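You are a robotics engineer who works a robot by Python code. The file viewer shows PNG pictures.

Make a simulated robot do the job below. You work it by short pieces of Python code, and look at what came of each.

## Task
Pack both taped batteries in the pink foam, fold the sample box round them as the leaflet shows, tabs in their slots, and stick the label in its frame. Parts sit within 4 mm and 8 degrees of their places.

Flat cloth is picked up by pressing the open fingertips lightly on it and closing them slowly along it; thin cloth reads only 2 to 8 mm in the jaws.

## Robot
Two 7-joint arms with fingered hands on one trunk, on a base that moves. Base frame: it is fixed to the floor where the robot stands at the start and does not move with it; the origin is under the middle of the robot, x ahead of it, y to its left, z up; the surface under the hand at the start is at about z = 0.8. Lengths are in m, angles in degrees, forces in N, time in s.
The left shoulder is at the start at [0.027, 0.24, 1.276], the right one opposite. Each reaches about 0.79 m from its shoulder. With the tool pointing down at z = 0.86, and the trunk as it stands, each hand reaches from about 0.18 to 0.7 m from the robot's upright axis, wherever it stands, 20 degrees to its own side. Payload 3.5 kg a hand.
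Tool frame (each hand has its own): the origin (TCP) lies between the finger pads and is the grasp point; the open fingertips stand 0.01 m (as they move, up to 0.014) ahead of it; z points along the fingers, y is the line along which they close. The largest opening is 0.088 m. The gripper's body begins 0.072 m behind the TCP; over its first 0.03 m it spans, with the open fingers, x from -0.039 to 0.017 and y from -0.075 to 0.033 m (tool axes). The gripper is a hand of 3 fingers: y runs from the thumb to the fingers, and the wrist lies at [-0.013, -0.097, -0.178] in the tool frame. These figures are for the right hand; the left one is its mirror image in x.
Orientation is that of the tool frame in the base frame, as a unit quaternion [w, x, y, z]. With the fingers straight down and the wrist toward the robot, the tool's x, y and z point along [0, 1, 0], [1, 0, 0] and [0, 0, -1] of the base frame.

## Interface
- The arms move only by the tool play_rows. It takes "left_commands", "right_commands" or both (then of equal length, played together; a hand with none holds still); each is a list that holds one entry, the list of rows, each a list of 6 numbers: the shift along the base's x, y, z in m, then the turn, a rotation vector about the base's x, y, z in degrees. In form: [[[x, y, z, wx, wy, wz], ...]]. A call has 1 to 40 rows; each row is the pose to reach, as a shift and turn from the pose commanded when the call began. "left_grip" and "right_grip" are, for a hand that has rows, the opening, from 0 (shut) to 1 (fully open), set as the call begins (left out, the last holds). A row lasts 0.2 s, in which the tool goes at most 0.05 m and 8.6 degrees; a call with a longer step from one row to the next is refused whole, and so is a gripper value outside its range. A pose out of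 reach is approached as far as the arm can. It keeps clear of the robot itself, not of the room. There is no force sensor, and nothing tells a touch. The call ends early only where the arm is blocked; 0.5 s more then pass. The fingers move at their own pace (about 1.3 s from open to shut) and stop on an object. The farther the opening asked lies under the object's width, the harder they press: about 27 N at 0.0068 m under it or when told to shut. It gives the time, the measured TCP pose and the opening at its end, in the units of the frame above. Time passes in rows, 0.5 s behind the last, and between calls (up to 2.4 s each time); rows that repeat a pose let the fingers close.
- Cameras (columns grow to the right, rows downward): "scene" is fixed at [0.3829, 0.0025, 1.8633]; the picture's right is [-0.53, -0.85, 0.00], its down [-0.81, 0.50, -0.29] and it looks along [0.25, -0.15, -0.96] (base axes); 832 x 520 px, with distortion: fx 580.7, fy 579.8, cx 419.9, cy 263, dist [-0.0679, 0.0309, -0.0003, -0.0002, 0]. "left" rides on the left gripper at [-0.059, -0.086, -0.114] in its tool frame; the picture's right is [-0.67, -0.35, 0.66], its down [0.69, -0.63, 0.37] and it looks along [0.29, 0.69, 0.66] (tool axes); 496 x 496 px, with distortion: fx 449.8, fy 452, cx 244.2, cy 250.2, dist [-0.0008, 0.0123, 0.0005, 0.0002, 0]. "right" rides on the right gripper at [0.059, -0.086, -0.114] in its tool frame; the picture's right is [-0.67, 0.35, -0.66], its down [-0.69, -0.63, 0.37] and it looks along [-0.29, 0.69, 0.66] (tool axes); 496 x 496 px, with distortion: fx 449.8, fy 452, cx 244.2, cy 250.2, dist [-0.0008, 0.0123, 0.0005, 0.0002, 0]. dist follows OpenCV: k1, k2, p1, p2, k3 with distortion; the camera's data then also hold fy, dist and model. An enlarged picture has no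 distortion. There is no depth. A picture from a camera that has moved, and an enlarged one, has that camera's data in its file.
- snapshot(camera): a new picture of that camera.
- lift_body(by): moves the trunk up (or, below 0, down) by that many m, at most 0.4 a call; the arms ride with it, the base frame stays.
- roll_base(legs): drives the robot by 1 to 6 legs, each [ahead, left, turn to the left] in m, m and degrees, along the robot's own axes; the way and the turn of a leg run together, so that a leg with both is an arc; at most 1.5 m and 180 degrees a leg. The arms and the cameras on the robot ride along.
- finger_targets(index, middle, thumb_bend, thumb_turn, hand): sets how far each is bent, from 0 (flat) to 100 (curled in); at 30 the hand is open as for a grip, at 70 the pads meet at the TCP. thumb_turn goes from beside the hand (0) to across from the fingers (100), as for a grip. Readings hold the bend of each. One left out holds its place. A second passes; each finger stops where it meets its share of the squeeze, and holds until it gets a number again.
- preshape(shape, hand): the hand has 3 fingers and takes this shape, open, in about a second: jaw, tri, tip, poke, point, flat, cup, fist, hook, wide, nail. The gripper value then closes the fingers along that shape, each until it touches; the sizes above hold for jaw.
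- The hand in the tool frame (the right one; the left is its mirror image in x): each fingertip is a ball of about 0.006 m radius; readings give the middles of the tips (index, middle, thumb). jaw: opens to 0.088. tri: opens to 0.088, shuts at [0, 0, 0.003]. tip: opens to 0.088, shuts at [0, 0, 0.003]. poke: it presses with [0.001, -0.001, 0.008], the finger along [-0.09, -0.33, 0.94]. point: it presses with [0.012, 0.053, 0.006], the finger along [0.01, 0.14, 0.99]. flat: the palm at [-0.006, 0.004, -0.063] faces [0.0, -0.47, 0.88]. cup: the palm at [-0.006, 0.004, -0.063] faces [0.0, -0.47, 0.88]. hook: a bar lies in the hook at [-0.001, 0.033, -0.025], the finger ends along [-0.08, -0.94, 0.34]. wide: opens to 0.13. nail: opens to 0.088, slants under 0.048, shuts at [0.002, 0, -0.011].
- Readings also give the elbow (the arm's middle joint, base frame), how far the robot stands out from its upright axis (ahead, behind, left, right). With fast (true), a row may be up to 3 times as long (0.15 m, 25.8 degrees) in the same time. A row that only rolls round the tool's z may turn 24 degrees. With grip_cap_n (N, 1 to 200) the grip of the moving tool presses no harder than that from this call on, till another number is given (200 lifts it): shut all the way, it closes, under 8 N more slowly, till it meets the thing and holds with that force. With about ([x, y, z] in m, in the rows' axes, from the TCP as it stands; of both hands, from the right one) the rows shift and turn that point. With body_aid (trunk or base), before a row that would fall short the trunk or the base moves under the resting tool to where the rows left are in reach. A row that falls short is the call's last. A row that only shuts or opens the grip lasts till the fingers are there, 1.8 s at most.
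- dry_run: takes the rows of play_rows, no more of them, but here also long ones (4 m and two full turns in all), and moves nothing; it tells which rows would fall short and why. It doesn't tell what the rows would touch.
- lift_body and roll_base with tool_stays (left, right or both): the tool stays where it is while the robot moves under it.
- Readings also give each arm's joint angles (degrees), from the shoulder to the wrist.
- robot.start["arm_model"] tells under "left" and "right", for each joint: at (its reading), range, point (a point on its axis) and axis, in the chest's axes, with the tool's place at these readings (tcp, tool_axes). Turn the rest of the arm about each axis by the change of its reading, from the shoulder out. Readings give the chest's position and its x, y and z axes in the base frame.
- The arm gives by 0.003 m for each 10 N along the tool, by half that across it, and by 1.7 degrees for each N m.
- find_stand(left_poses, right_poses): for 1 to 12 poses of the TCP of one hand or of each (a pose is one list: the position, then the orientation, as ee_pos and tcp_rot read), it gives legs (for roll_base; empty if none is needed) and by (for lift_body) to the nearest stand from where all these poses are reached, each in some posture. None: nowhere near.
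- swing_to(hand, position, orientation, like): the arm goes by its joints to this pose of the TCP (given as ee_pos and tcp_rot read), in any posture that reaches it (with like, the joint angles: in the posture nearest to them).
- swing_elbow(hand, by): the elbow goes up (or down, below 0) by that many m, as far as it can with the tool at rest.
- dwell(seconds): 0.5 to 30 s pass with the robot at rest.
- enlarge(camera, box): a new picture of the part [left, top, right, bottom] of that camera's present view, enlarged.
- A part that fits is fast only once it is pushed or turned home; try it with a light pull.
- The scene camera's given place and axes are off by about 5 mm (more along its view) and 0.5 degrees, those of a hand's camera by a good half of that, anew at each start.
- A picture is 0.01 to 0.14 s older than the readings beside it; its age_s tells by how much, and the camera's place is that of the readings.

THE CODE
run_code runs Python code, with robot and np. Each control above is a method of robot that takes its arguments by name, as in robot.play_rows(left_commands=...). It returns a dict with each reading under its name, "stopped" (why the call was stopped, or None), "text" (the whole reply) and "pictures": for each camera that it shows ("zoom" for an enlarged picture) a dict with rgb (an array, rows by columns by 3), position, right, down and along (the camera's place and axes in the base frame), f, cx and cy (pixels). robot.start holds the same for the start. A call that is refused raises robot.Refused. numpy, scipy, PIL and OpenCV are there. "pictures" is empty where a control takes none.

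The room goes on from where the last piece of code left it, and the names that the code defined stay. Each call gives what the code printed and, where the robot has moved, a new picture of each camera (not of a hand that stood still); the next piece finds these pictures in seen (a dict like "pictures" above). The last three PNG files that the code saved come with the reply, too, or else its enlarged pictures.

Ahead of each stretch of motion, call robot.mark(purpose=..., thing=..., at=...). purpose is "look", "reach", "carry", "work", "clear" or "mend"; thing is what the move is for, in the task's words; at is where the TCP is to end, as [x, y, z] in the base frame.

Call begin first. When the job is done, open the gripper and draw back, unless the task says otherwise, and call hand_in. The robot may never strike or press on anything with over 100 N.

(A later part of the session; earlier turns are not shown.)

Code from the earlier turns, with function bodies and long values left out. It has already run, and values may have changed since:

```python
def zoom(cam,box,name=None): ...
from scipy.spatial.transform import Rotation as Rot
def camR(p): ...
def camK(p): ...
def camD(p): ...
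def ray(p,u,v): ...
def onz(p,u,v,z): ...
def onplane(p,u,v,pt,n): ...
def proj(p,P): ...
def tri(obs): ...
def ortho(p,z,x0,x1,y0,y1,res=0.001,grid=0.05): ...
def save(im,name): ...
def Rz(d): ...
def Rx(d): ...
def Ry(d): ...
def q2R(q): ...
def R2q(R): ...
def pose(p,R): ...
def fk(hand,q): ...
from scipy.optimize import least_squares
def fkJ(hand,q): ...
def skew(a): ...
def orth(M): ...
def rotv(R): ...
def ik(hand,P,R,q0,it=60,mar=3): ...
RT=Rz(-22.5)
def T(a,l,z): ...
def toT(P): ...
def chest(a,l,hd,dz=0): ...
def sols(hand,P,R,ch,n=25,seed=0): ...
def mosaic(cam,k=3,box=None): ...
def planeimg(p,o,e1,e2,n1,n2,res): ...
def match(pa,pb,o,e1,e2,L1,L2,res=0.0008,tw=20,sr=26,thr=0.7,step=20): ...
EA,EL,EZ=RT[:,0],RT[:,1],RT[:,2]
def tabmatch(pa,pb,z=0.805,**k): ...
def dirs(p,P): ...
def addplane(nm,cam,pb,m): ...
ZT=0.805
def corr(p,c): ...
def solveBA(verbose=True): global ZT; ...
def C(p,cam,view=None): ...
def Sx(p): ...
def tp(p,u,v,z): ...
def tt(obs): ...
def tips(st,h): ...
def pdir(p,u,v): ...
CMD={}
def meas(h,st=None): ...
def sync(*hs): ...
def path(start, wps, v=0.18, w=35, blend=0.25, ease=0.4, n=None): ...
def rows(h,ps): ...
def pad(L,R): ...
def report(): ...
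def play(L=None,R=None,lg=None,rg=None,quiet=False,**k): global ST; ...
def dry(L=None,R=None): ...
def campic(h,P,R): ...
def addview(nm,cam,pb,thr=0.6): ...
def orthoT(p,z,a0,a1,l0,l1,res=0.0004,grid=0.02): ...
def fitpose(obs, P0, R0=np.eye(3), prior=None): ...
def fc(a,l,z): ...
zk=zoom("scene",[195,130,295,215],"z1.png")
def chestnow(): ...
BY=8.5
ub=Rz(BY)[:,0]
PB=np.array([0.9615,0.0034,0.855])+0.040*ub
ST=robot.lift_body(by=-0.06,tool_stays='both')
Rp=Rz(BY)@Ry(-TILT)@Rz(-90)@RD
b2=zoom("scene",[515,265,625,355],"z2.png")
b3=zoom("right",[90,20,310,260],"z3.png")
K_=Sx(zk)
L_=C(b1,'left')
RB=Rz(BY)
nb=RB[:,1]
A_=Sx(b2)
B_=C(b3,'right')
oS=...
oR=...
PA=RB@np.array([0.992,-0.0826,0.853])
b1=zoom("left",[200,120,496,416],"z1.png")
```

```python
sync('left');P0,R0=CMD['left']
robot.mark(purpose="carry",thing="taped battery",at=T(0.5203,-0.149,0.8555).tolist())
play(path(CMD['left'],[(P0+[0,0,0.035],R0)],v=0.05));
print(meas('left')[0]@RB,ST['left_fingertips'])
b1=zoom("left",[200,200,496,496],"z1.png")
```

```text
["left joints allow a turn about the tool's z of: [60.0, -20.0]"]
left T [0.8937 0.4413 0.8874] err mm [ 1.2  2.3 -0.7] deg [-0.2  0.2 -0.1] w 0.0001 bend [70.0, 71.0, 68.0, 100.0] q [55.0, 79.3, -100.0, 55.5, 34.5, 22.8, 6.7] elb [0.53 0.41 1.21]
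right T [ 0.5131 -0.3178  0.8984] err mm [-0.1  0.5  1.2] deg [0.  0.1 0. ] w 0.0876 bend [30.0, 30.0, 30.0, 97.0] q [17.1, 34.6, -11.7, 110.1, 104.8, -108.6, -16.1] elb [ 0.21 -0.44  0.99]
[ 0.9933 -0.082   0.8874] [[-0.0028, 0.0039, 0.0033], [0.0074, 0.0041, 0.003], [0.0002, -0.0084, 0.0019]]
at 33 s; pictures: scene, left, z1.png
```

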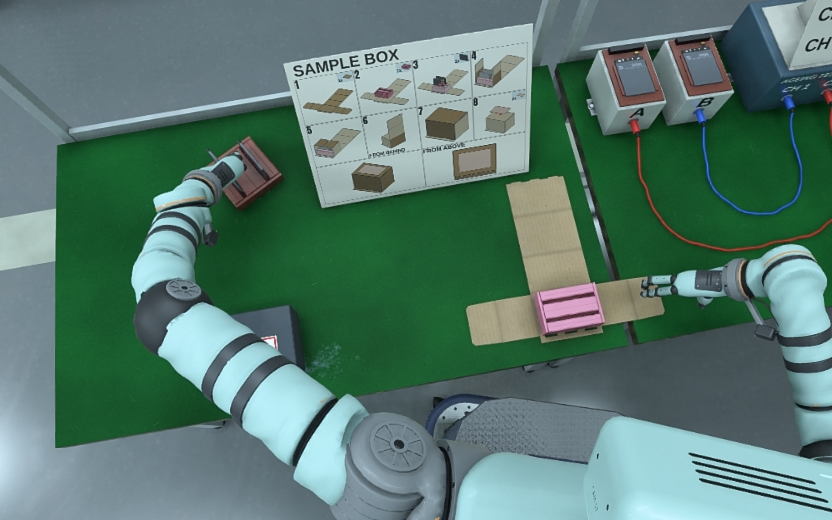

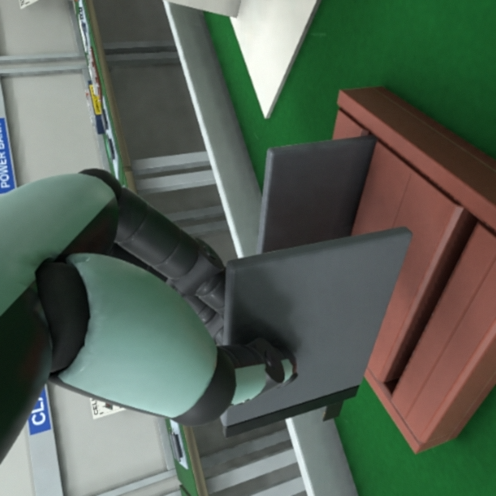

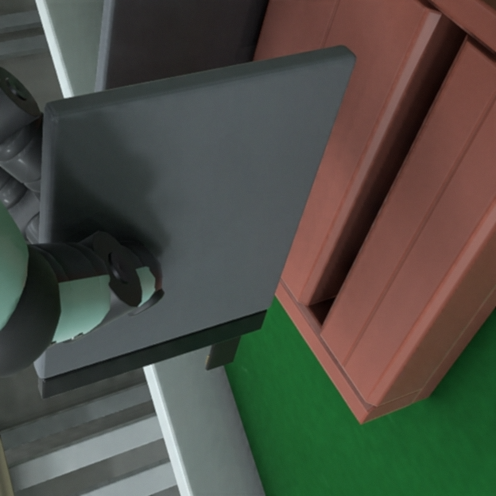

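```python
sync('left');P0,R0=CMD['left']
Rq=Rz(-22.5+0.5-90-BY)@Rp
def Rmid(s): return Rz(s*(-22.5+0.5-90-BY))@Rp
Pq=T(0.5203,-0.149,0.902)
L=path(CMD['left'],[(T(0.85,0.42,0.93),Rmid(0.03)),(T(0.68,0.23,0.95),Rmid(0.45)),(T(0.54,-0.08,0.935),Rmid(0.93)),(Pq,Rq,0.1)],v=0.18,w=33)
r=robot.dry_run(left_commands=rows('left',L));print(len(L),r['text'])
robot.mark(purpose="carry",thing="taped battery",at=Pq.tolist())
if 'every row' in r['text']:
    play(L);print(ST['left_fingertips'])
    b1=zoom("left",[200,160,496,456],"z1.png")
    b2=zoom("scene",[515,245,645,355],"z2.png")
    b3=zoom("right",[90,0,350,260],"z3.png")
```

```text
25 every row is in reach
left fingertips at the last pose, as now bent (base frame): [[0.42, -0.336, 0.899], [0.417, -0.344, 0.906], [0.43, -0.342, 0.902]]
["left joints allow a turn about the tool's z of: [80.0, -170.0]"]
left T [ 0.5206 -0.1485  0.9028] err mm [0.3 0.5 0.8] deg [-0.2  0.1 -0.3] w 0.0001 bend [70.0, 71.0, 68.0, 100.0] q [81.9, 39.7, -104.7, 100.7, -37.5, 37.0, 17.1] elb [0.62 0.2  1.21]
right T [ 0.5131 -0.3183  0.897 ] err mm [-0.1 -0.  -0.2] deg [ 0.1 -0.  -0. ] w 0.0876 bend [30.0, 30.0, 30.0, 97.0] q [16.9, 34.4, -11.7, 109.9, 104.5, -108.5, -16.5] elb [ 0.21 -0.44  0.99]
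[[-0.0028, 0.0039, 0.0033], [0.0074, 0.0041, 0.003], [0.0002, -0.0084, 0.0019]]
at 39 s; pictures: scene, left, z1.png, z2.png, z3.png
```

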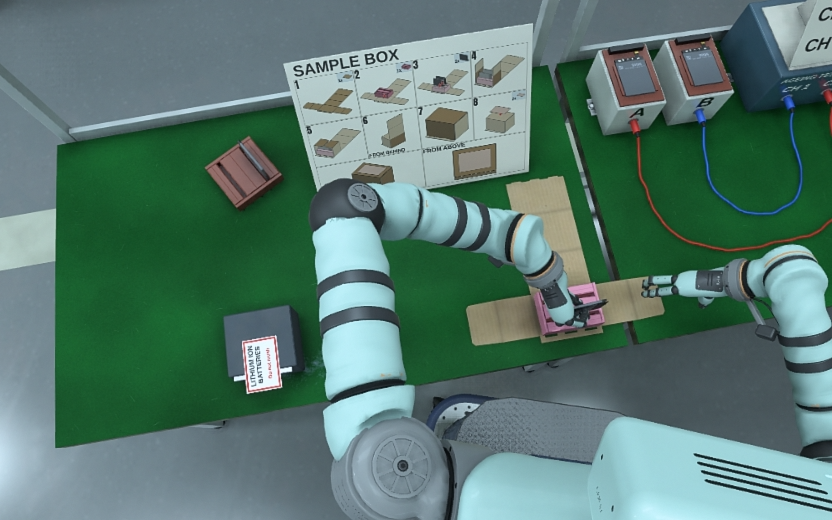

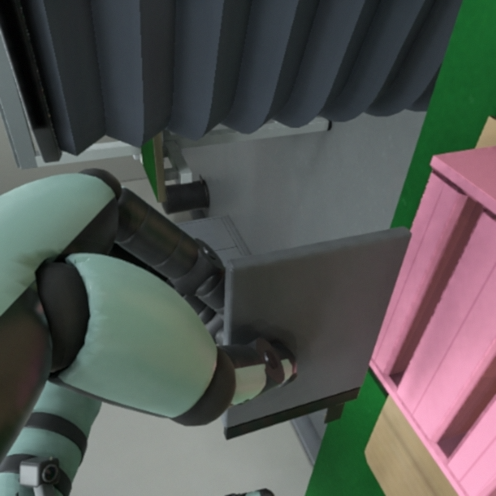

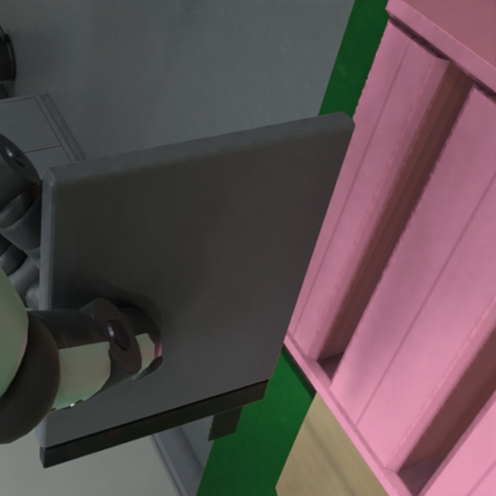

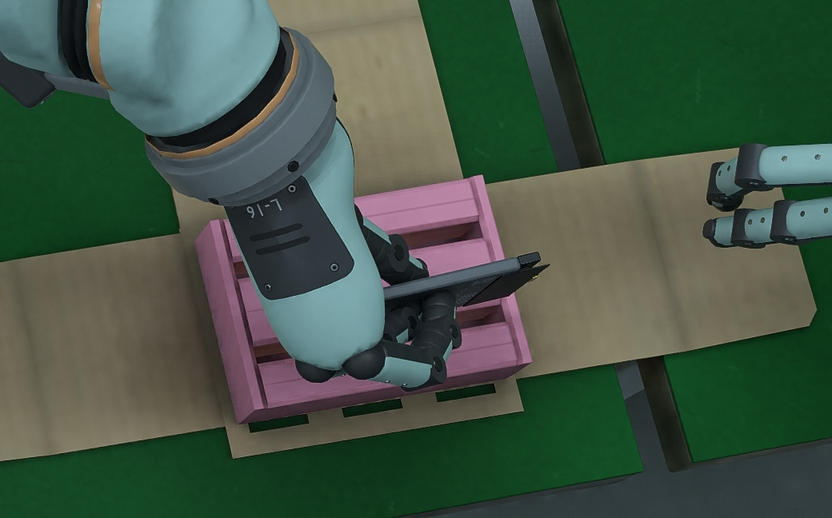

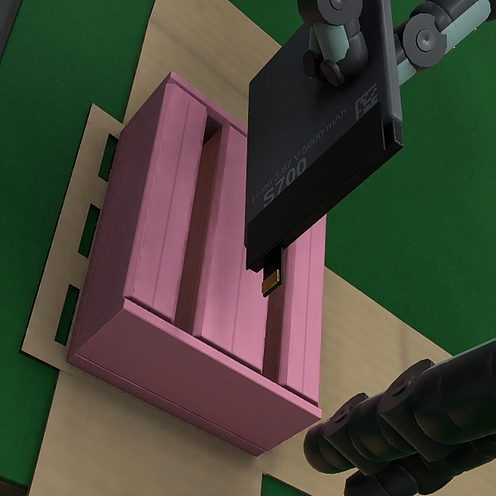

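```python
RBAT=Rz(-90)  # battery frame in table frame: x to the right
def fitbat(obs,P0,dims0=(0.078,0.086,0.060,0.0025),free=True,sd=0.001):
    def res(x):
        R=Rot.from_rotvec(x[3:6]).as_matrix()@RBAT;d=np.array(dims0)+x[6:];out=[x[6:]*(0.0003/sd if free else 100)]
        for p,(xi,yi,zi),u,v in obs:
            X=np.array([[0,d[0],d[1]][xi],yi*d[3],zi*d[2]])
            W=RT@(P0+x[:3]+R@X);o,dd=ray(p,u,v);out.append((np.eye(3)-np.outer(dd,dd))@(W-o))
        return np.concatenate(out)
    s=least_squares(res,np.zeros(10));print('res mm',np.round(1000*np.linalg.norm(s.fun[4:].reshape(-1,3),axis=1),1),'dims',np.array(dims0)+s.x[6:])
    R=Rot.from_rotvec(s.x[3:6]).as_matrix()@RBAT;P=np.array(P0)+s.x[:3]
    print('origin',P,'rot',np.degrees(s.x[3:6]),'far bottom',P+R@[0.086,0,0],'near top',P+R@[0,0,0.06])
    return P,R
L_=C(b1,'left');A_=Sx(b2);B_=C(b3,'right')
oL=[(L_,(0,1,1),52,181),(L_,(0,1,0),355,121),(L_,(2,1,1),45,467),(L_,(2,1,0),264,398),(L_,(1,1,1),45,448),(L_,(1,1,0),267,380)]
oR=[(B_,(0,-1,0),248,84),(B_,(1,-1,0),246,220),(B_,(2,-1,0),246,268),(B_,(2,-1,1),389,158),(B_,(2,1,1),404,146)]
oS=[(A_,(2,1,1),538,252),(A_,(2,-1,1),541,262)]
Pb,Rb=fitbat(oL+oR+oS,np.array([0.52,-0.108,0.854]),sd=0.003)
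print(tt([(L_,222,438),(B_,271,294)]))
oF=[(B_,fc(-1,-1,1),124,302),(B_,fc(-1,-1,0),67,360),(B_,fc(-1,1,1),171,70),(B_,fc(1,-1,1),322,418),(B_,fc(1,-1,0),256,457)]
print([tp(B_,*uv,ZT+0.036) for uv in [(124,302),(171,70),(322,418)]],tp(L_,386,10,ZT+0.036),tp(L_,284,343,ZT+0.036))
```

```text
res mm [0.7 1.1 0.8 1.5 2.1 2.7 1.8 4.2 0.2 3.5 2.  1.6 0.2] dims [0.0717 0.0848 0.0566 0.0027]
origin [ 0.5202 -0.1113  0.8596] rot [-0.8748 -0.382   4.0136] far bottom [ 0.5262 -0.1971  0.8609] near top [ 0.5198 -0.1104  0.9196]
(array([ 0.5284, -0.2087,  0.8687]), np.float64(0.65))
[array([ 0.4999, -0.2092,  0.8375]), array([ 0.4983, -0.1016,  0.8375]), array([ 0.5758, -0.2098,  0.8375])] [ 0.5014 -0.1032  0.8375] [ 0.5093 -0.2085  0.8375]
at 39 s; pictures: none, as the robot has not moved
```

```python
c1=zoom("right",[195,45,315,165],"z1.png")
c2=zoom("left",[310,345,400,435],"z2.png")
c3=zoom("scene",[560,285,620,325],"z3.png")
```

```text
at 39 s; pictures: z1.png, z2.png, z3.png
```

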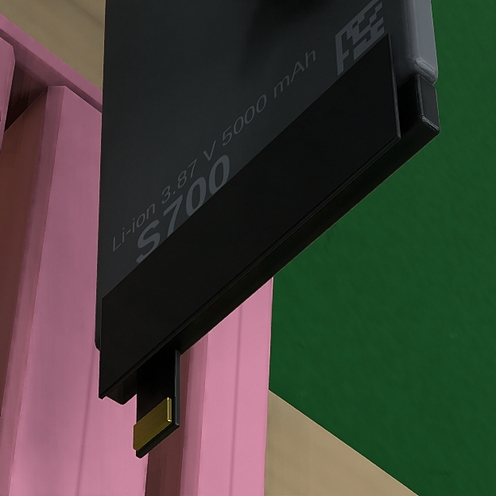

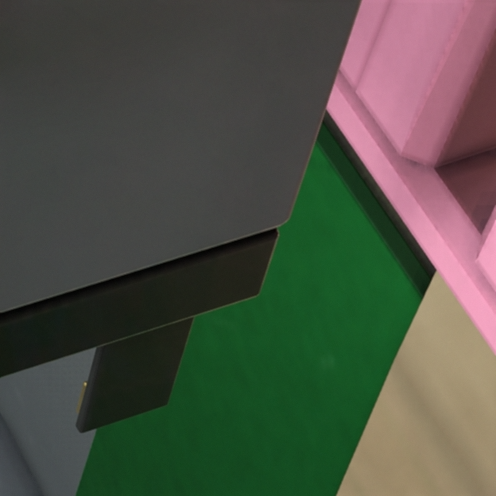

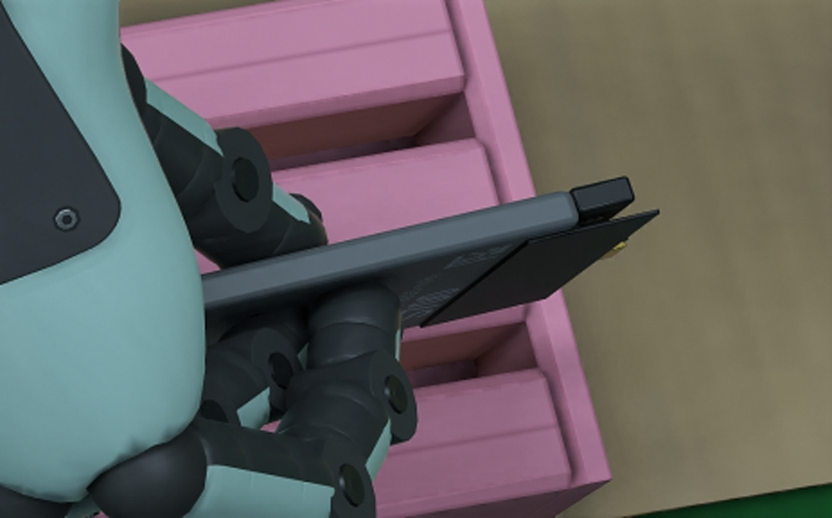

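```python
C1=C(c1,'right');C2=C(c2,'left');C3=Sx(c3)
print('pcm top',tt([(C1,439,132),(C3,627,177),(L_,45,467)]))
print('body top far',tt([(C1,438,82),(C3,570,191),(L_,45,448)]))
print('conn top',tt([(C1,180,427),(C2,80,431)]),'conn bot',tt([(C1,140,458),(C2,166,404)]))
print('body bot far',tt([(C1,96,347),(C2,287,222)]),'near bot',tt([(B_,248,84),(L_,345,113)]))
oL=[(L_,(0,1,1),52,181),(L_,(0,1,0),355,121),(L_,(0,-1,0),345,112),(L_,(1,1,1),45,448),(C2,(1,1,0),289,222)]
oR=[(B_,(0,-1,0),248,84),(C1,(1,-1,0),95,347),(C1,(1,1,1),439,82)]
oS=[(C3,(1,1,1),570,190),(C3,(1,-1,1),579,224)]
Pb,Rb=fitbat(oL+oR+oS,np.array([0.52,-0.108,0.854]),sd=0.003)
print('endplate inner',tp(C3,526,320,ZT+0.035),tp(C3,465,92,ZT+0.035),'outer',tp(C3,611,479,ZT+0.036))
print([tp(C3,*uv,ZT+0.036) for uv in [(522,317),(538,368),(463,90),(480,140)]])
```

```text
pcm top (array([ 0.5272, -0.1947,  0.9178]), np.float64(0.89))
body top far (array([ 0.5266, -0.1867,  0.9181]), np.float64(1.08))
conn top (array([ 0.5288, -0.2072,  0.873 ]), np.float64(0.41)) conn bot (array([ 0.5287, -0.2074,  0.8653]), np.float64(0.56))
body bot far (array([ 0.5258, -0.1863,  0.8587]), np.float64(2.32)) near bot (array([ 0.5182, -0.112 ,  0.8573]), np.float64(0.8))
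res mm [0.2 0.4 1.  1.1 0.4 0.6 1.2 0.8 0.8 0.5] dims [0.0761 0.086  0.0591 0.0024]
origin [ 0.5205 -0.1115  0.8578] rot [-0.9291 -1.0178  3.6349] far bottom [ 0.526  -0.1973  0.8592] near top [ 0.5194 -0.1106  0.9178]
endplate inner [ 0.524  -0.205   0.8365] [ 0.5576 -0.2046  0.8365] outer [ 0.4999 -0.2108  0.8375]
[array([ 0.5244, -0.2042,  0.8375]), array([ 0.5169, -0.2046,  0.8375]), array([ 0.5577, -0.204 ,  0.8375]), array([ 0.5502, -0.2046,  0.8375])]
at 39 s; pictures: none, as the robot has not moved
```

```python
def handfor(Pb,Rb,Pt,Rt,h='left',hand=None):
    P,R=hand or meas(h);D=RT@Rt@Rb.T@RT.T
    return RT@np.array(Pt)+D@(P-RT@Pb),D@R
H0=meas('left');sync('left')
Rt=Rz(0.6)@RBAT
Pn,Rn=handfor(Pb,Rb,[0.5196,-0.1068,0.841],Rt)
robot.mark(purpose="carry",thing="taped battery",at=(Pn-[0,0,0.033]).tolist())
play(path(CMD['left'],[(Pn,Rn)],v=0.04,w=8));
b1=zoom("left",[200,160,496,456],"z1.png")
b2=zoom("scene",[530,270,620,340],"z2.png")
b3=zoom("right",[130,40,290,240],"z3.png")
```

```text
["left joints allow a turn about the tool's z of: [90.0, -180.0]"]
left T [ 0.5175 -0.1455  0.8859] err mm [-1.  -1.1  0.5] deg [-0.4  0.1  0.3] w 0.0 bend [70.0, 71.0, 68.0, 100.0] q [80.0, 37.6, -104.8, 96.6, -38.5, 41.9, 13.2] elb [0.62 0.19 1.19]
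right T [ 0.513  -0.3183  0.897 ] err mm [-0.2 -0.1 -0.2] deg [ 0.1 -0.  -0. ] w 0.0876 bend [30.0, 30.0, 30.0, 97.0] q [16.9, 34.4, -11.7, 109.9, 104.5, -108.5, -16.5] elb [ 0.21 -0.44  0.99]
at 40 s; pictures: scene, left, z1.png, z2.png, z3.png
```

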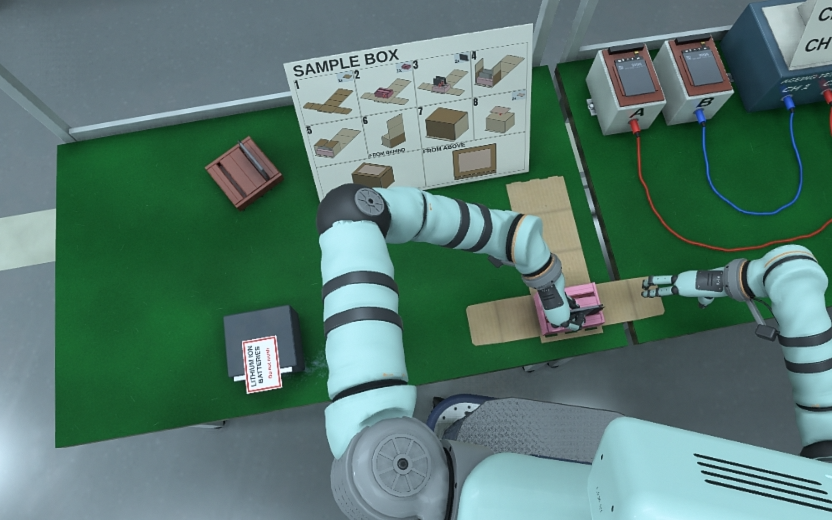

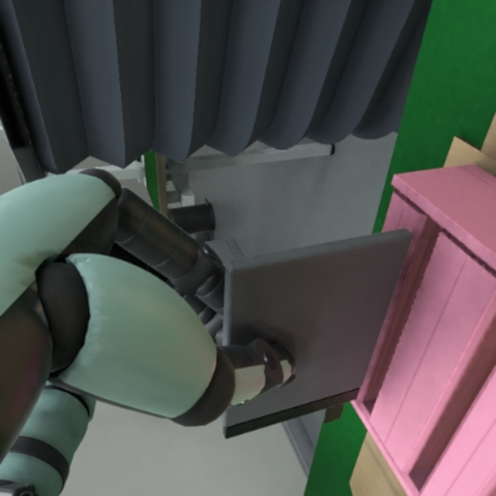

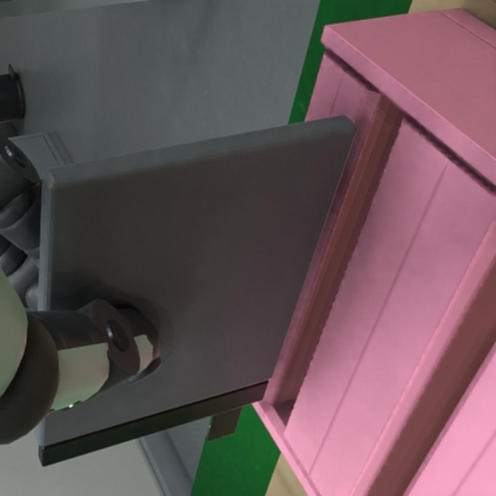

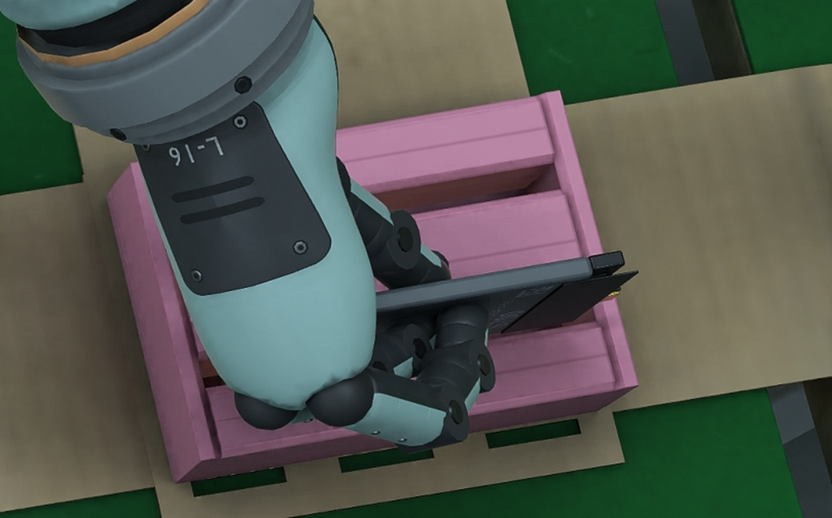

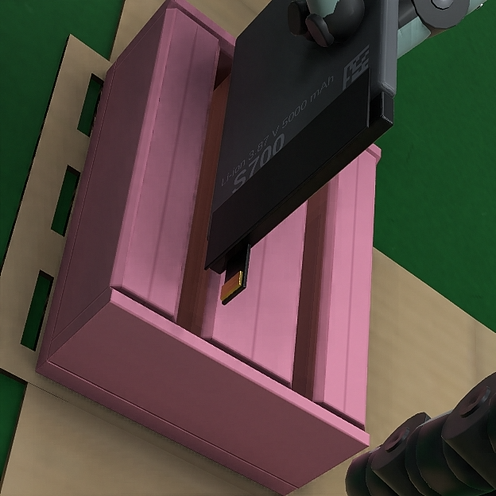

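```python
L_=C(b1,'left');A_=Sx(b2);B_=C(b3,'right')
print('near bot',tt([(B_,234,57),(L_,345,115)]),'conn top',tt([(B_,247,287),(L_,208,440)]),'conn bot',tt([(B_,224,305),(L_,235,433)]))
print('slot L near',tt([(B_,218,39),(L_,381,94)]),'slot R',tp(B_,176,322,ZT+0.036),tp(B_,199,335,ZT+0.036),'L cam slot',tp(L_,381,94,ZT+0.036),tp(L_,403,119,ZT+0.036),tp(L_,285,430,ZT+0.036))
def batnow(Pb,Rb,H0,h='left'):
    P,R=meas(h);D=RT.T@R@H0[1].T@RT
    return toT(P)+D@(Pb-toT(H0[0])),D@Rb
p_,r_=batnow(Pb,Rb,H0);print(p_,p_+r_@[0.096,0,0],Rot.from_matrix(r_@RBAT.T).as_rotvec(degrees=True))
```

```text
near bot (array([ 0.5181, -0.1102,  0.8389]), np.float64(1.11)) conn top (array([ 0.5232, -0.2041,  0.8549]), np.float64(0.64)) conn bot (array([ 0.5231, -0.2045,  0.847 ]), np.float64(0.92))
slot L near (array([ 0.5168, -0.104 ,  0.8343]), np.float64(2.07)) slot R [ 0.5163 -0.2069  0.8375] [ 0.5226 -0.2068  0.8375] L cam slot [ 0.5221 -0.102   0.8375] [ 0.5287 -0.103   0.8375] [ 0.5302 -0.1987  0.8375]
[ 0.5183 -0.1082  0.8412] [ 0.5198 -0.2042  0.8419] [-0.4111  0.0912  0.9311]
at 40 s; pictures: none, as the robot has not moved
```

```python
P0,R0=CMD['left']
P1=P0+T(0.0003,0.0018,-0.002);P2=P1+[0,0,-0.032]
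robot.mark(purpose="work",thing="taped battery",at=P2.tolist())
play(path(CMD['left'],[(P1,R0,0.01),(P2,R0)],v=0.025,blend=0.1));
print(ST['left_fingertips'])
p_,r_=batnow(Pb,Rb,H0);print(p_,p_+r_@[0.096,0,0])
b1=zoom("left",[200,160,496,456],"z1.png")
b2=zoom("scene",[530,270,620,340],"z2.png")
b3=zoom("right",[100,20,320,240],"z3.png")
```

```text
["left joints allow a turn about the tool's z of: [90.0, -170.0]"]
left T [ 0.5182 -0.1439  0.8529] err mm [-0.6 -1.3  1.5] deg [-0.4  0.1  0.3] w 0.0001 bend [70.0, 71.0, 68.0, 100.0] q [75.7, 35.0, -105.0, 91.4, -39.5, 42.9, 9.5] elb [0.61 0.19 1.17]
right T [ 0.5127 -0.3182  0.8971] err mm [-0.4  0.  -0.1] deg [0. 0. 0.] w 0.0876 bend [30.0, 30.0, 30.0, 97.0] q [16.9, 34.4, -11.7, 109.9, 104.5, -108.5, -16.5] elb [ 0.21 -0.44  0.99]
[[-0.0028, 0.0039, 0.0033], [0.0074, 0.0041, 0.003], [0.0005, -0.008, 0.0017]]
[ 0.519  -0.1066  0.8082] [ 0.5206 -0.2026  0.8089]
at 43 s; pictures: scene, left, z1.png, z2.png, z3.png
```

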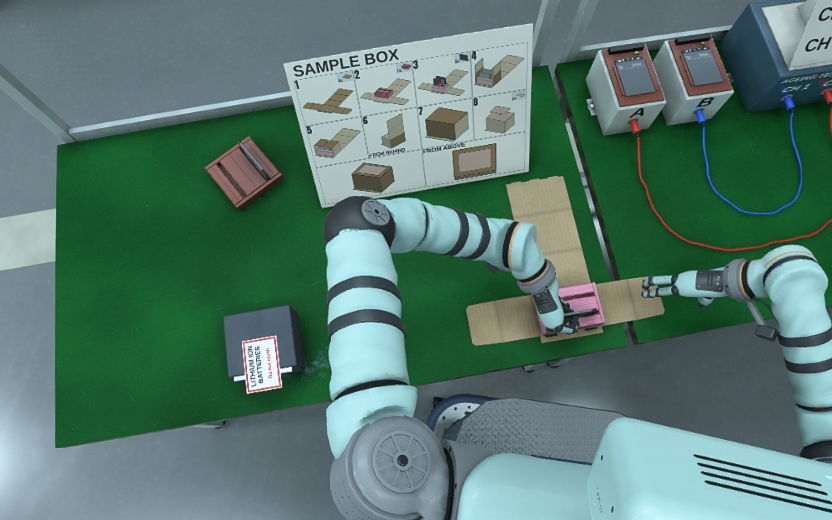

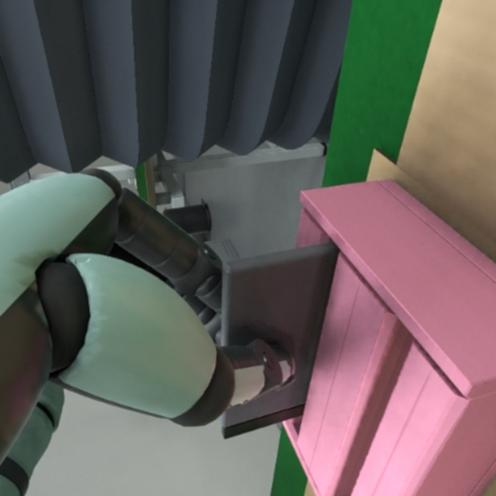

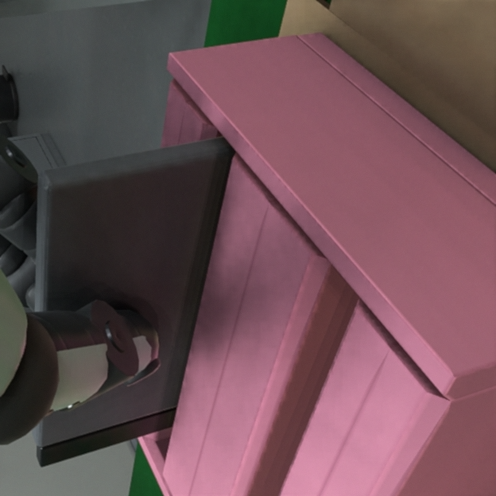

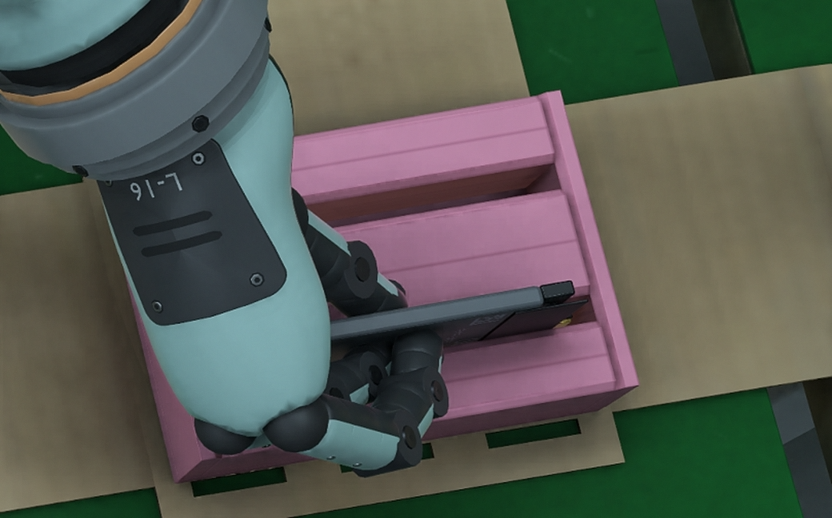

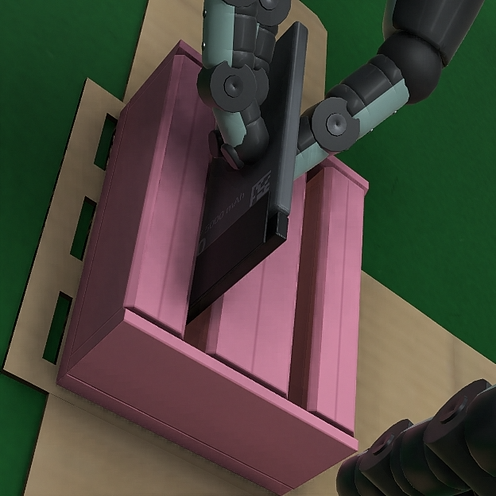

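```python
P0,R0=CMD['left']
play([(P0-[0,0,0.002],R0)]*2);
c1=zoom("right",[190,20,290,140]);
L_=C(robot.snapshot(camera='left')['pictures']['left'],'left')
print('top near/far (left cam on plane)',[toT(onplane(L_,u,v,T(0.5222,0,0),EA)) for u,v in [(229,267),(226,428)]])
P1,R1=meas('left')
print('battery',batnow(Pb,Rb,H0)[0])
robot.mark(purpose="clear",thing="taped battery",at=(P1+[0,0,0.05]).tolist())
c=(P0+[0,0,0.001],R0)
play([c]*3+path(c,[(P0+T(0,0.004,0.045),R0)],v=0.09),lg=0.3);
b3=zoom("right",[100,20,320,240],"z3.png")
```

```text
["left joints allow a turn about the tool's z of: [90.0, -170.0]"]
left T [ 0.5184 -0.1435  0.8524] err mm [-0.4 -0.9  3. ] deg [-0.5 -0.1  0.2] w 0.0001 bend [70.0, 71.0, 68.0, 100.0] q [75.6, 35.1, -104.9, 91.3, -39.5, 43.0, 9.3] elb [0.61 0.19 1.17]
right T [ 0.5127 -0.3184  0.897 ] err mm [-0.5 -0.1 -0.2] deg [0. 0. 0.] w 0.0876 bend [30.0, 30.0, 30.0, 97.0] q [16.9, 34.3, -11.7, 109.8, 104.5, -108.5, -16.5] elb [ 0.21 -0.44  0.99]
top near/far (left cam on plane) [array([ 0.5222, -0.1047,  0.865 ]), array([ 0.5222, -0.1848,  0.8637])]
battery [ 0.5194 -0.1063  0.8077]
["left joints allow a turn about the tool's z of: [90.0, -180.0]"]
left T [ 0.52   -0.1401  0.8975] err mm [ 1.2 -1.4  1.1] deg [-0.4 -0.1  0.3] w 0.0263 bend [58.0, 58.0, 58.0, 100.0] q [80.9, 39.5, -104.6, 98.6, -38.9, 42.2, 13.9] elb [0.62 0.2  1.2 ]
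right T [ 0.513  -0.3182  0.897 ] err mm [-0.1  0.1 -0.2] deg [ 0.1 -0.  -0. ] w 0.0876 bend [30.0, 30.0, 30.0, 97.0] q [16.9, 34.4, -11.7, 109.9, 104.6, -108.5, -16.5] elb [ 0.21 -0.44  0.99]
at 45 s; pictures: scene, left, z3.png
```

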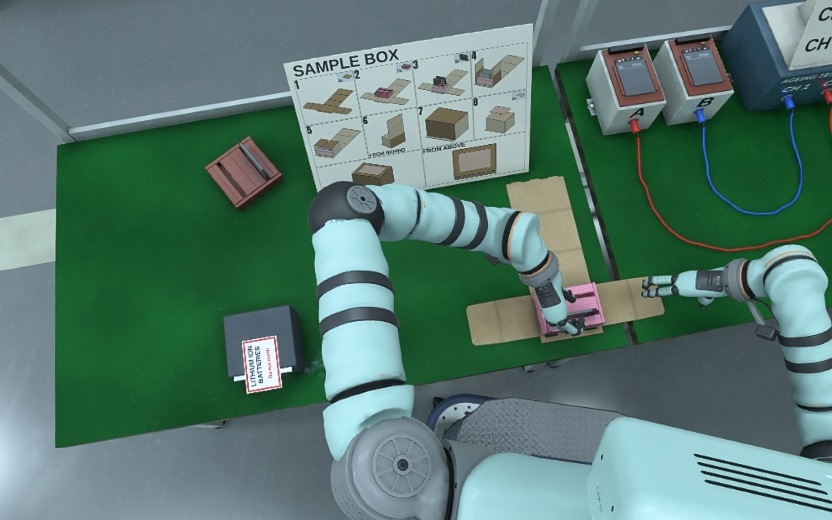

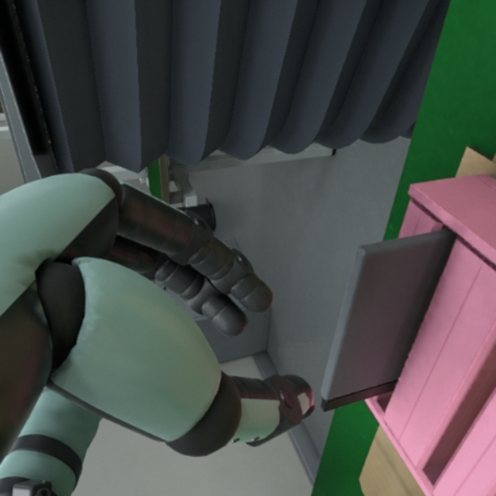

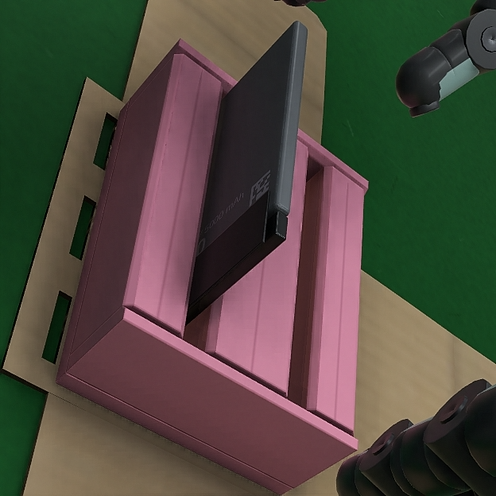

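```python
RqA=CMD['left'][1];HA=(P1,R1)
sync('left')
Rp2=Rz(-3)@Rp
PB=RB@np.array([0.992,-0.1388,0.853])
Ppre=PB+[0,0,0.036]-0.02*ub
L=path(CMD['left'],[(T(0.55,-0.06,0.93),Rmid(0.9)),(T(0.69,0.22,0.945),Rmid(0.42)),(PB+[-0.085,0.0,0.07],Rp2),(Ppre,Rp2,0.12)],v=0.22,w=37)
r=robot.dry_run(left_commands=rows('left',L));print(len(L),r['text'])
robot.mark(purpose="reach",thing="second taped battery",at=PB.tolist())
if 'every row' in r['text']:
    play(L,lg=0.4)
    b1=zoom("left",[236,170,496,480],"z1.png");b2=zoom("scene",[515,265,625,355],"z2.png")
```

```text
22 every row is in reach
left fingertips at the last pose, as now bent (base frame): [[0.981, -0.012, 0.882], [0.991, -0.012, 0.892], [0.98, 0.027, 0.887]]
["left joints allow a turn about the tool's z of: [230.0, -10.0]"]
left T [0.9045 0.3818 0.8876] err mm [-0.1  0.2 -1.4] deg [-0.2  0.3 -0.1] w 0.0338 bend [54.0, 54.0, 56.0, 100.0] q [58.4, 77.9, -99.4, 61.4, 37.0, 16.7, 5.0] elb [0.54 0.4  1.21]
right T [ 0.5141 -0.3171  0.8978] err mm [0.9 1.1 0.6] deg [0.  0.1 0. ] w 0.0876 bend [30.0, 30.0, 30.0, 97.0] q [17.1, 34.7, -11.6, 110.2, 104.9, -108.6, -16.0] elb [ 0.21 -0.44  0.99]
at 51 s; pictures: scene, left, z1.png, z2.png
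```

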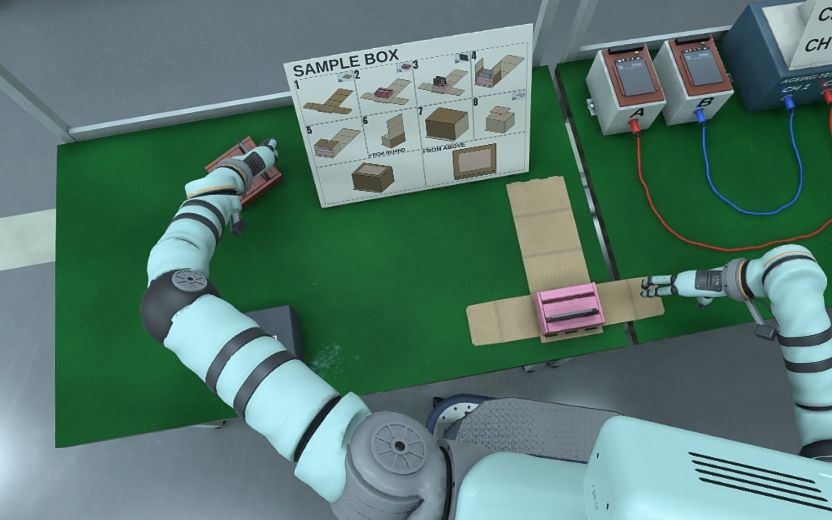

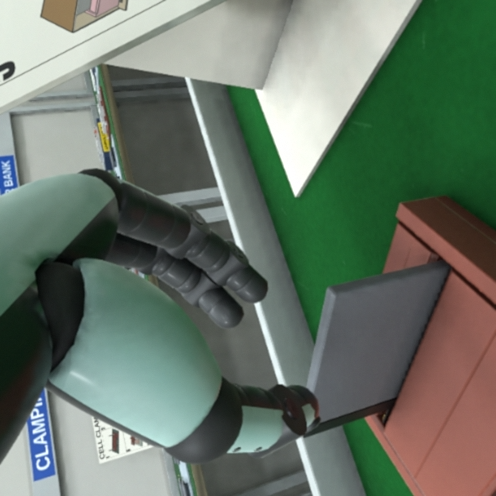

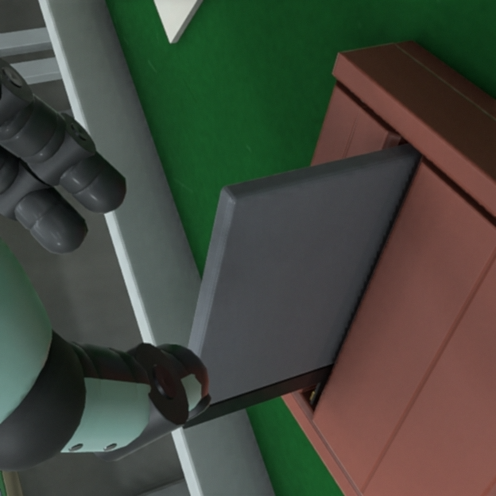

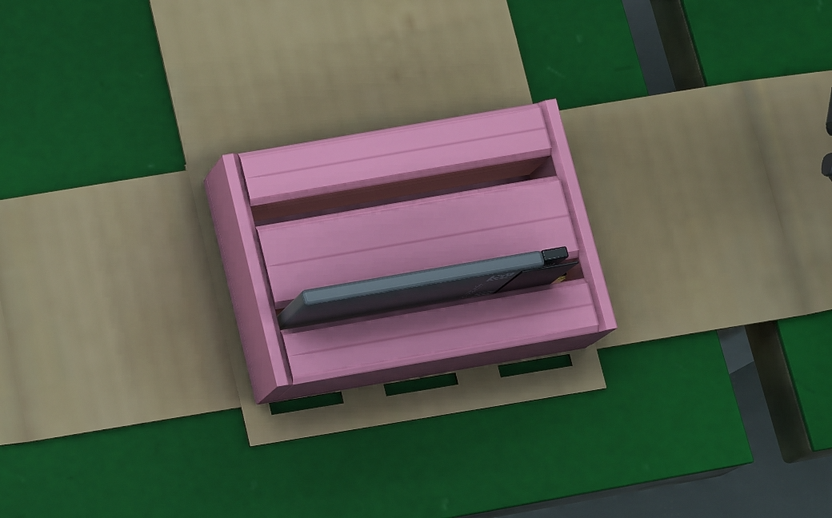

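```python
L_=C(b1,'left');X,e=tri([(K_,525,243),(L_,225,188)]);print(X@RB,e)
A_=Sx(b2);print([tp(A_,*uv,0.8665) for uv in [(304,297),(540,258),(567,252)]])
sync('left')
robot.mark(purpose="reach",thing="second taped battery",at=PB.tolist())
play(path(CMD['left'],[(PB+0.0007*ub,Rp2)],v=0.08),quiet=True);
print(meas('left')[0]@RB)
play([CMD['left']],lg=0.0,grip_cap_n=16,quiet=True);
print(meas('left')[0]@RB,ST['left_fingertips'])
sync('left');P0,R0=CMD['left']
robot.mark(purpose="carry",thing="second taped battery",at=T(0.552,-0.144,0.853).tolist())
play(path(CMD['left'],[(P0+[0,0,0.035],R0)],v=0.06));print(ST['left_fingertips'])
```

```text
[ 0.9508 -0.1393  0.8653] [7.362637222049603e-05, 7.362637222045222e-05]
[array([ 0.5201, -0.1086,  0.8665]), array([ 0.5206, -0.1829,  0.8665]), array([ 0.5211, -0.1915,  0.8665])]
["left joints allow a turn about the tool's z of: [30.0, -20.0]"]
[ 0.9902 -0.1377  0.8523]
["left joints allow a turn about the tool's z of: [30.0, -20.0]"]
[ 0.9917 -0.1393  0.8522] [[-0.0056, 0.0021, 0.0026], [0.0097, 0.0033, 0.0022], [0.0006, -0.0104, 0.0034]]
["left joints allow a turn about the tool's z of: [50.0, -10.0]"]
left T [0.9218 0.3929 0.8878] err mm [0.  1.5 0.6] deg [ 0.1  0.1 -0.1] w 0.0012 bend [70.0, 71.0, 67.0, 100.0] q [60.4, 74.2, -103.8, 52.8, 32.3, 22.1, 9.9] elb [0.55 0.39 1.2 ]
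right T [ 0.5143 -0.317   0.8977] err mm [1.1 1.2 0.5] deg [0.  0.1 0. ] w 0.0876 bend [30.0, 30.0, 30.0, 97.0] q [17.1, 34.7, -11.6, 110.3, 104.9, -108.6, -15.9] elb [ 0.21 -0.44  0.99]
[[-0.0037, 0.0029, 0.0051], [0.0099, 0.0039, 0.0024], [0.0011, -0.0095, 0.002]]
at 55 s; pictures: scene, left
```

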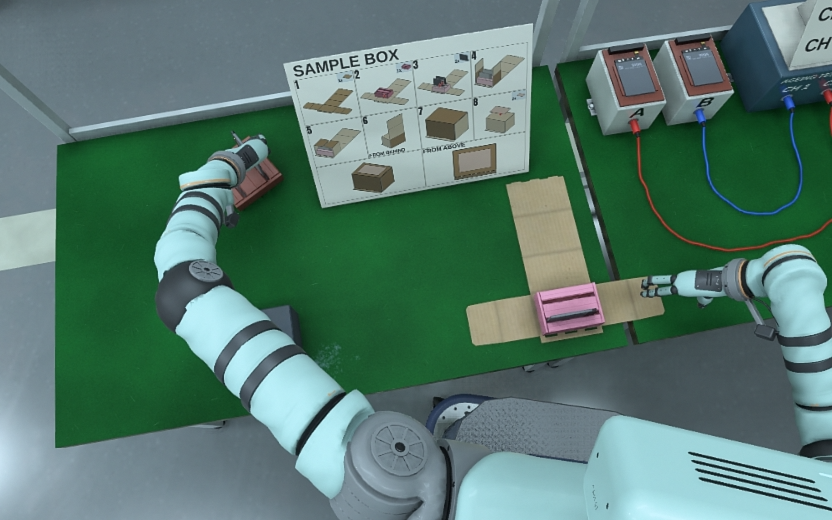

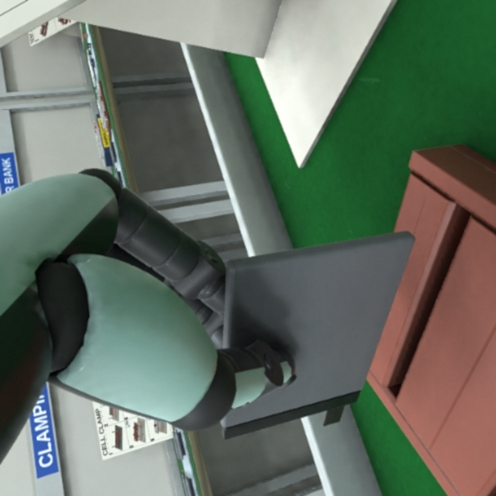

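```python
sync('left')
Pq=T(0.5525,-0.1445,0.892)
def Rmid2(s): return Rz(s*(-22.5+0.5-90-BY))@Rp2
L=path(CMD['left'],[(T(0.87,0.385,0.93),Rmid2(0.04)),(T(0.68,0.22,0.95),Rmid2(0.48)),(T(0.565,-0.09,0.94),Rmid2(0.97)),(Pq+[0,0,0.025],RqA,0.12),(Pq,RqA,0.07)],v=0.18,w=33)
r=robot.dry_run(left_commands=rows('left',L));print(len(L),r['text'])
robot.mark(purpose="carry",thing="second taped battery",at=Pq.tolist())
if 'every row' in r['text']:
    play(L);print(ST['left_fingertips'])
    b1=zoom("left",[200,160,496,456],"z1.png")
    b2=zoom("scene",[530,260,620,330],"z2.png")
    b3=zoom("right",[170,40,330,240],"z3.png")
```

```text
26 every row is in reach
left fingertips at the last pose, as now bent (base frame): [[0.451, -0.344, 0.887], [0.447, -0.352, 0.898], [0.461, -0.351, 0.892]]
["left joints allow a turn about the tool's z of: [90.0, -170.0]"]
left T [ 0.5511 -0.1452  0.8937] err mm [-1.4 -0.7  1.7] deg [-0.1  0.2  0.3] w 0.0008 bend [70.0, 71.0, 67.0, 100.0] q [84.7, 37.0, -109.0, 90.7, -29.9, 47.9, 3.6] elb [0.63 0.18 1.21]
right T [ 0.5137 -0.3194  0.897 ] err mm [ 0.6 -1.2 -0.2] deg [ 0.1 -0.  -0. ] w 0.0876 bend [30.0, 30.0, 30.0, 97.0] q [17.0, 34.6, -11.6, 110.2, 104.8, -108.6, -16.1] elb [ 0.21 -0.44  0.99]
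[[-0.0037, 0.0029, 0.0051], [0.0099, 0.0039, 0.0024], [-0.0002, -0.0094, 0.0011]]
at 61 s; pictures: scene, left, z1.png, z2.png, z3.png
```

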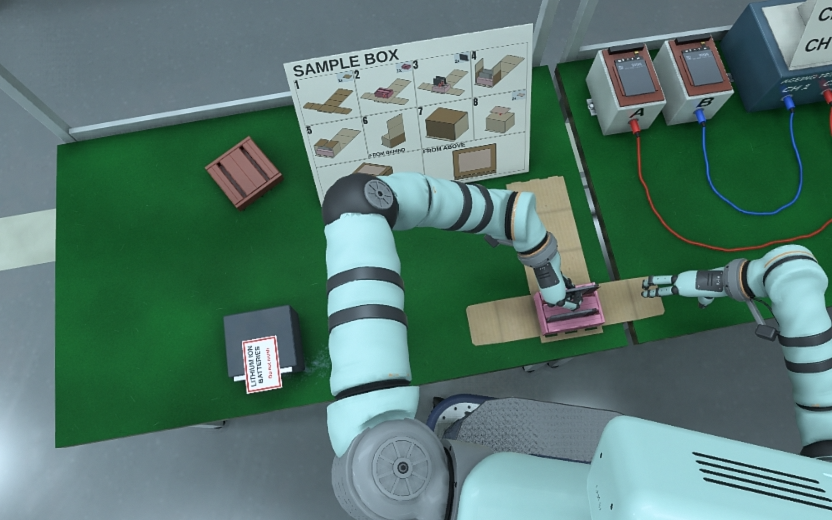

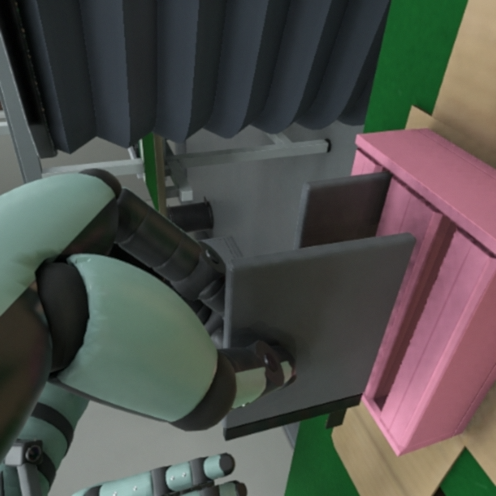

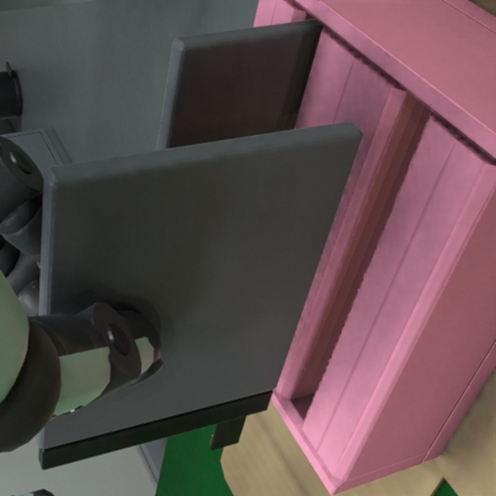

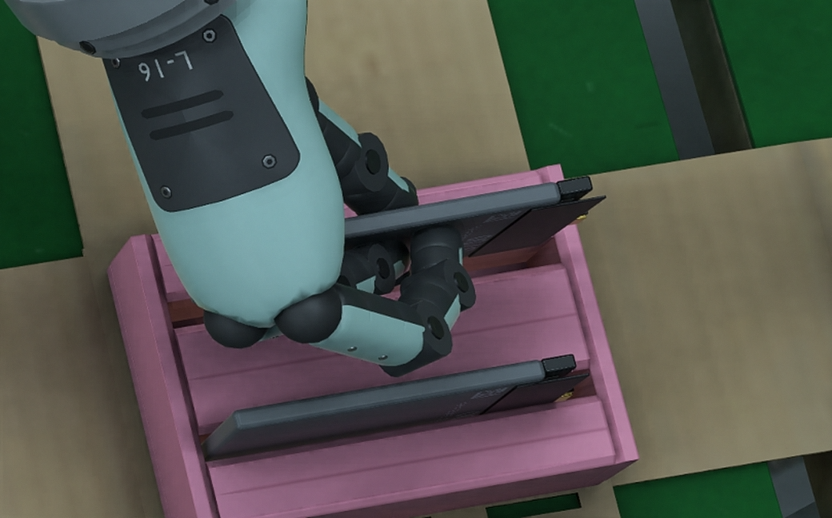

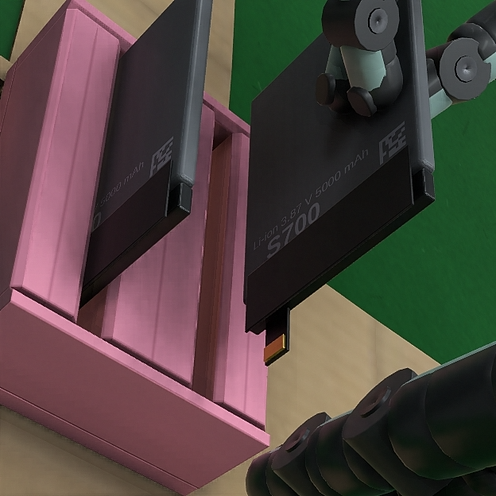

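```python
L_=C(b1,'left');A_=Sx(b2);B_=C(b3,'right')
oL=[(L_,(0,1,1),52,182),(L_,(0,1,0),362,132),(L_,(0,-1,0),351,122),(L_,(1,1,1),45,451),(L_,(1,1,0),273,392)]
oR=[(B_,(0,-1,0),252,102),(B_,(1,-1,0),243,301),(B_,(1,1,1),435,167)]
oS=[(A_,(1,1,1),555,182),(A_,(1,-1,1),561,205)]
Pb,Rb=fitbat(oL+oR+oS,np.array([0.553,-0.108,0.848]),dims0=(0.0761,0.086,0.0591,0.0024),sd=0.0005)
print('conn top',tt([(B_,289,350),(L_,211,449)]),'conn bot',tt([(B_,267,366),(L_,238,443)]))
print('mid DIP',tt([(B_,377,22),(A_,465,285)]), toT(meas('left')[0]))
c1=zoom("right",[200,0,360,160],"z1.png")
```

```text
res mm [0.2 0.9 0.9 1.9 0.3 0.3 1.  1.3 0.8 0.7] dims [0.0765 0.086  0.0588 0.0028]
origin [ 0.5565 -0.1069  0.8481] rot [-0.1477 -3.3002  0.7236] far bottom [ 0.5576 -0.1929  0.8483] near top [ 0.5531 -0.1068  0.908 ]
conn top (array([ 0.5596, -0.2032,  0.8612]), np.float64(0.32)) conn bot (array([ 0.5599, -0.2035,  0.8536]), np.float64(0.5))
mid DIP (array([ 0.5353, -0.1563,  0.9109]), np.float64(0.39)) [ 0.5511 -0.1452  0.8937]
at 61 s; pictures: z1.png
```

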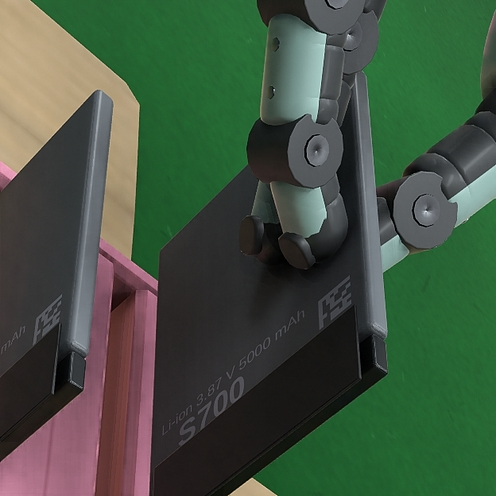

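```python
H0=meas('left');sync('left')
Pn,Rn=handfor(Pb,Rb,[0.5531,-0.1066,0.8405],Rz(0.6)@RBAT)
robot.mark(purpose="carry",thing="second taped battery",at=(Pn-[0,0,0.033]).tolist())
play(path(CMD['left'],[(Pn,Rn)],v=0.03,w=8));
p_,r_=batnow(Pb,Rb,H0);print(p_,p_+r_@[0.096,0,0])
b1=zoom("left",[200,160,496,456],"z1.png")
b2=zoom("scene",[530,260,620,330],"z2.png")
b3=zoom("right",[170,40,330,240],"z3.png")
```

```text
["left joints allow a turn about the tool's z of: [100.0, -180.0]"]
left T [ 0.5504 -0.1458  0.8861] err mm [ 0.1 -0.7 -0.2] deg [ 0.  -0.2 -0.4] w 0.001 bend [70.0, 71.0, 67.0, 100.0] q [82.5, 35.6, -108.2, 86.8, -29.7, 52.9, 1.0] elb [0.62 0.18 1.2 ]
right T [ 0.5137 -0.3195  0.8969] err mm [ 0.5 -1.3 -0.3] deg [ 0.1 -0.  -0. ] w 0.0876 bend [30.0, 30.0, 30.0, 97.0] q [17.0, 34.6, -11.6, 110.2, 104.8, -108.6, -16.1] elb [ 0.21 -0.44  0.99]
[ 0.5537 -0.1073  0.8404] [ 0.554  -0.2033  0.8403]
at 63 s; pictures: scene, left, z1.png, z2.png, z3.png
```

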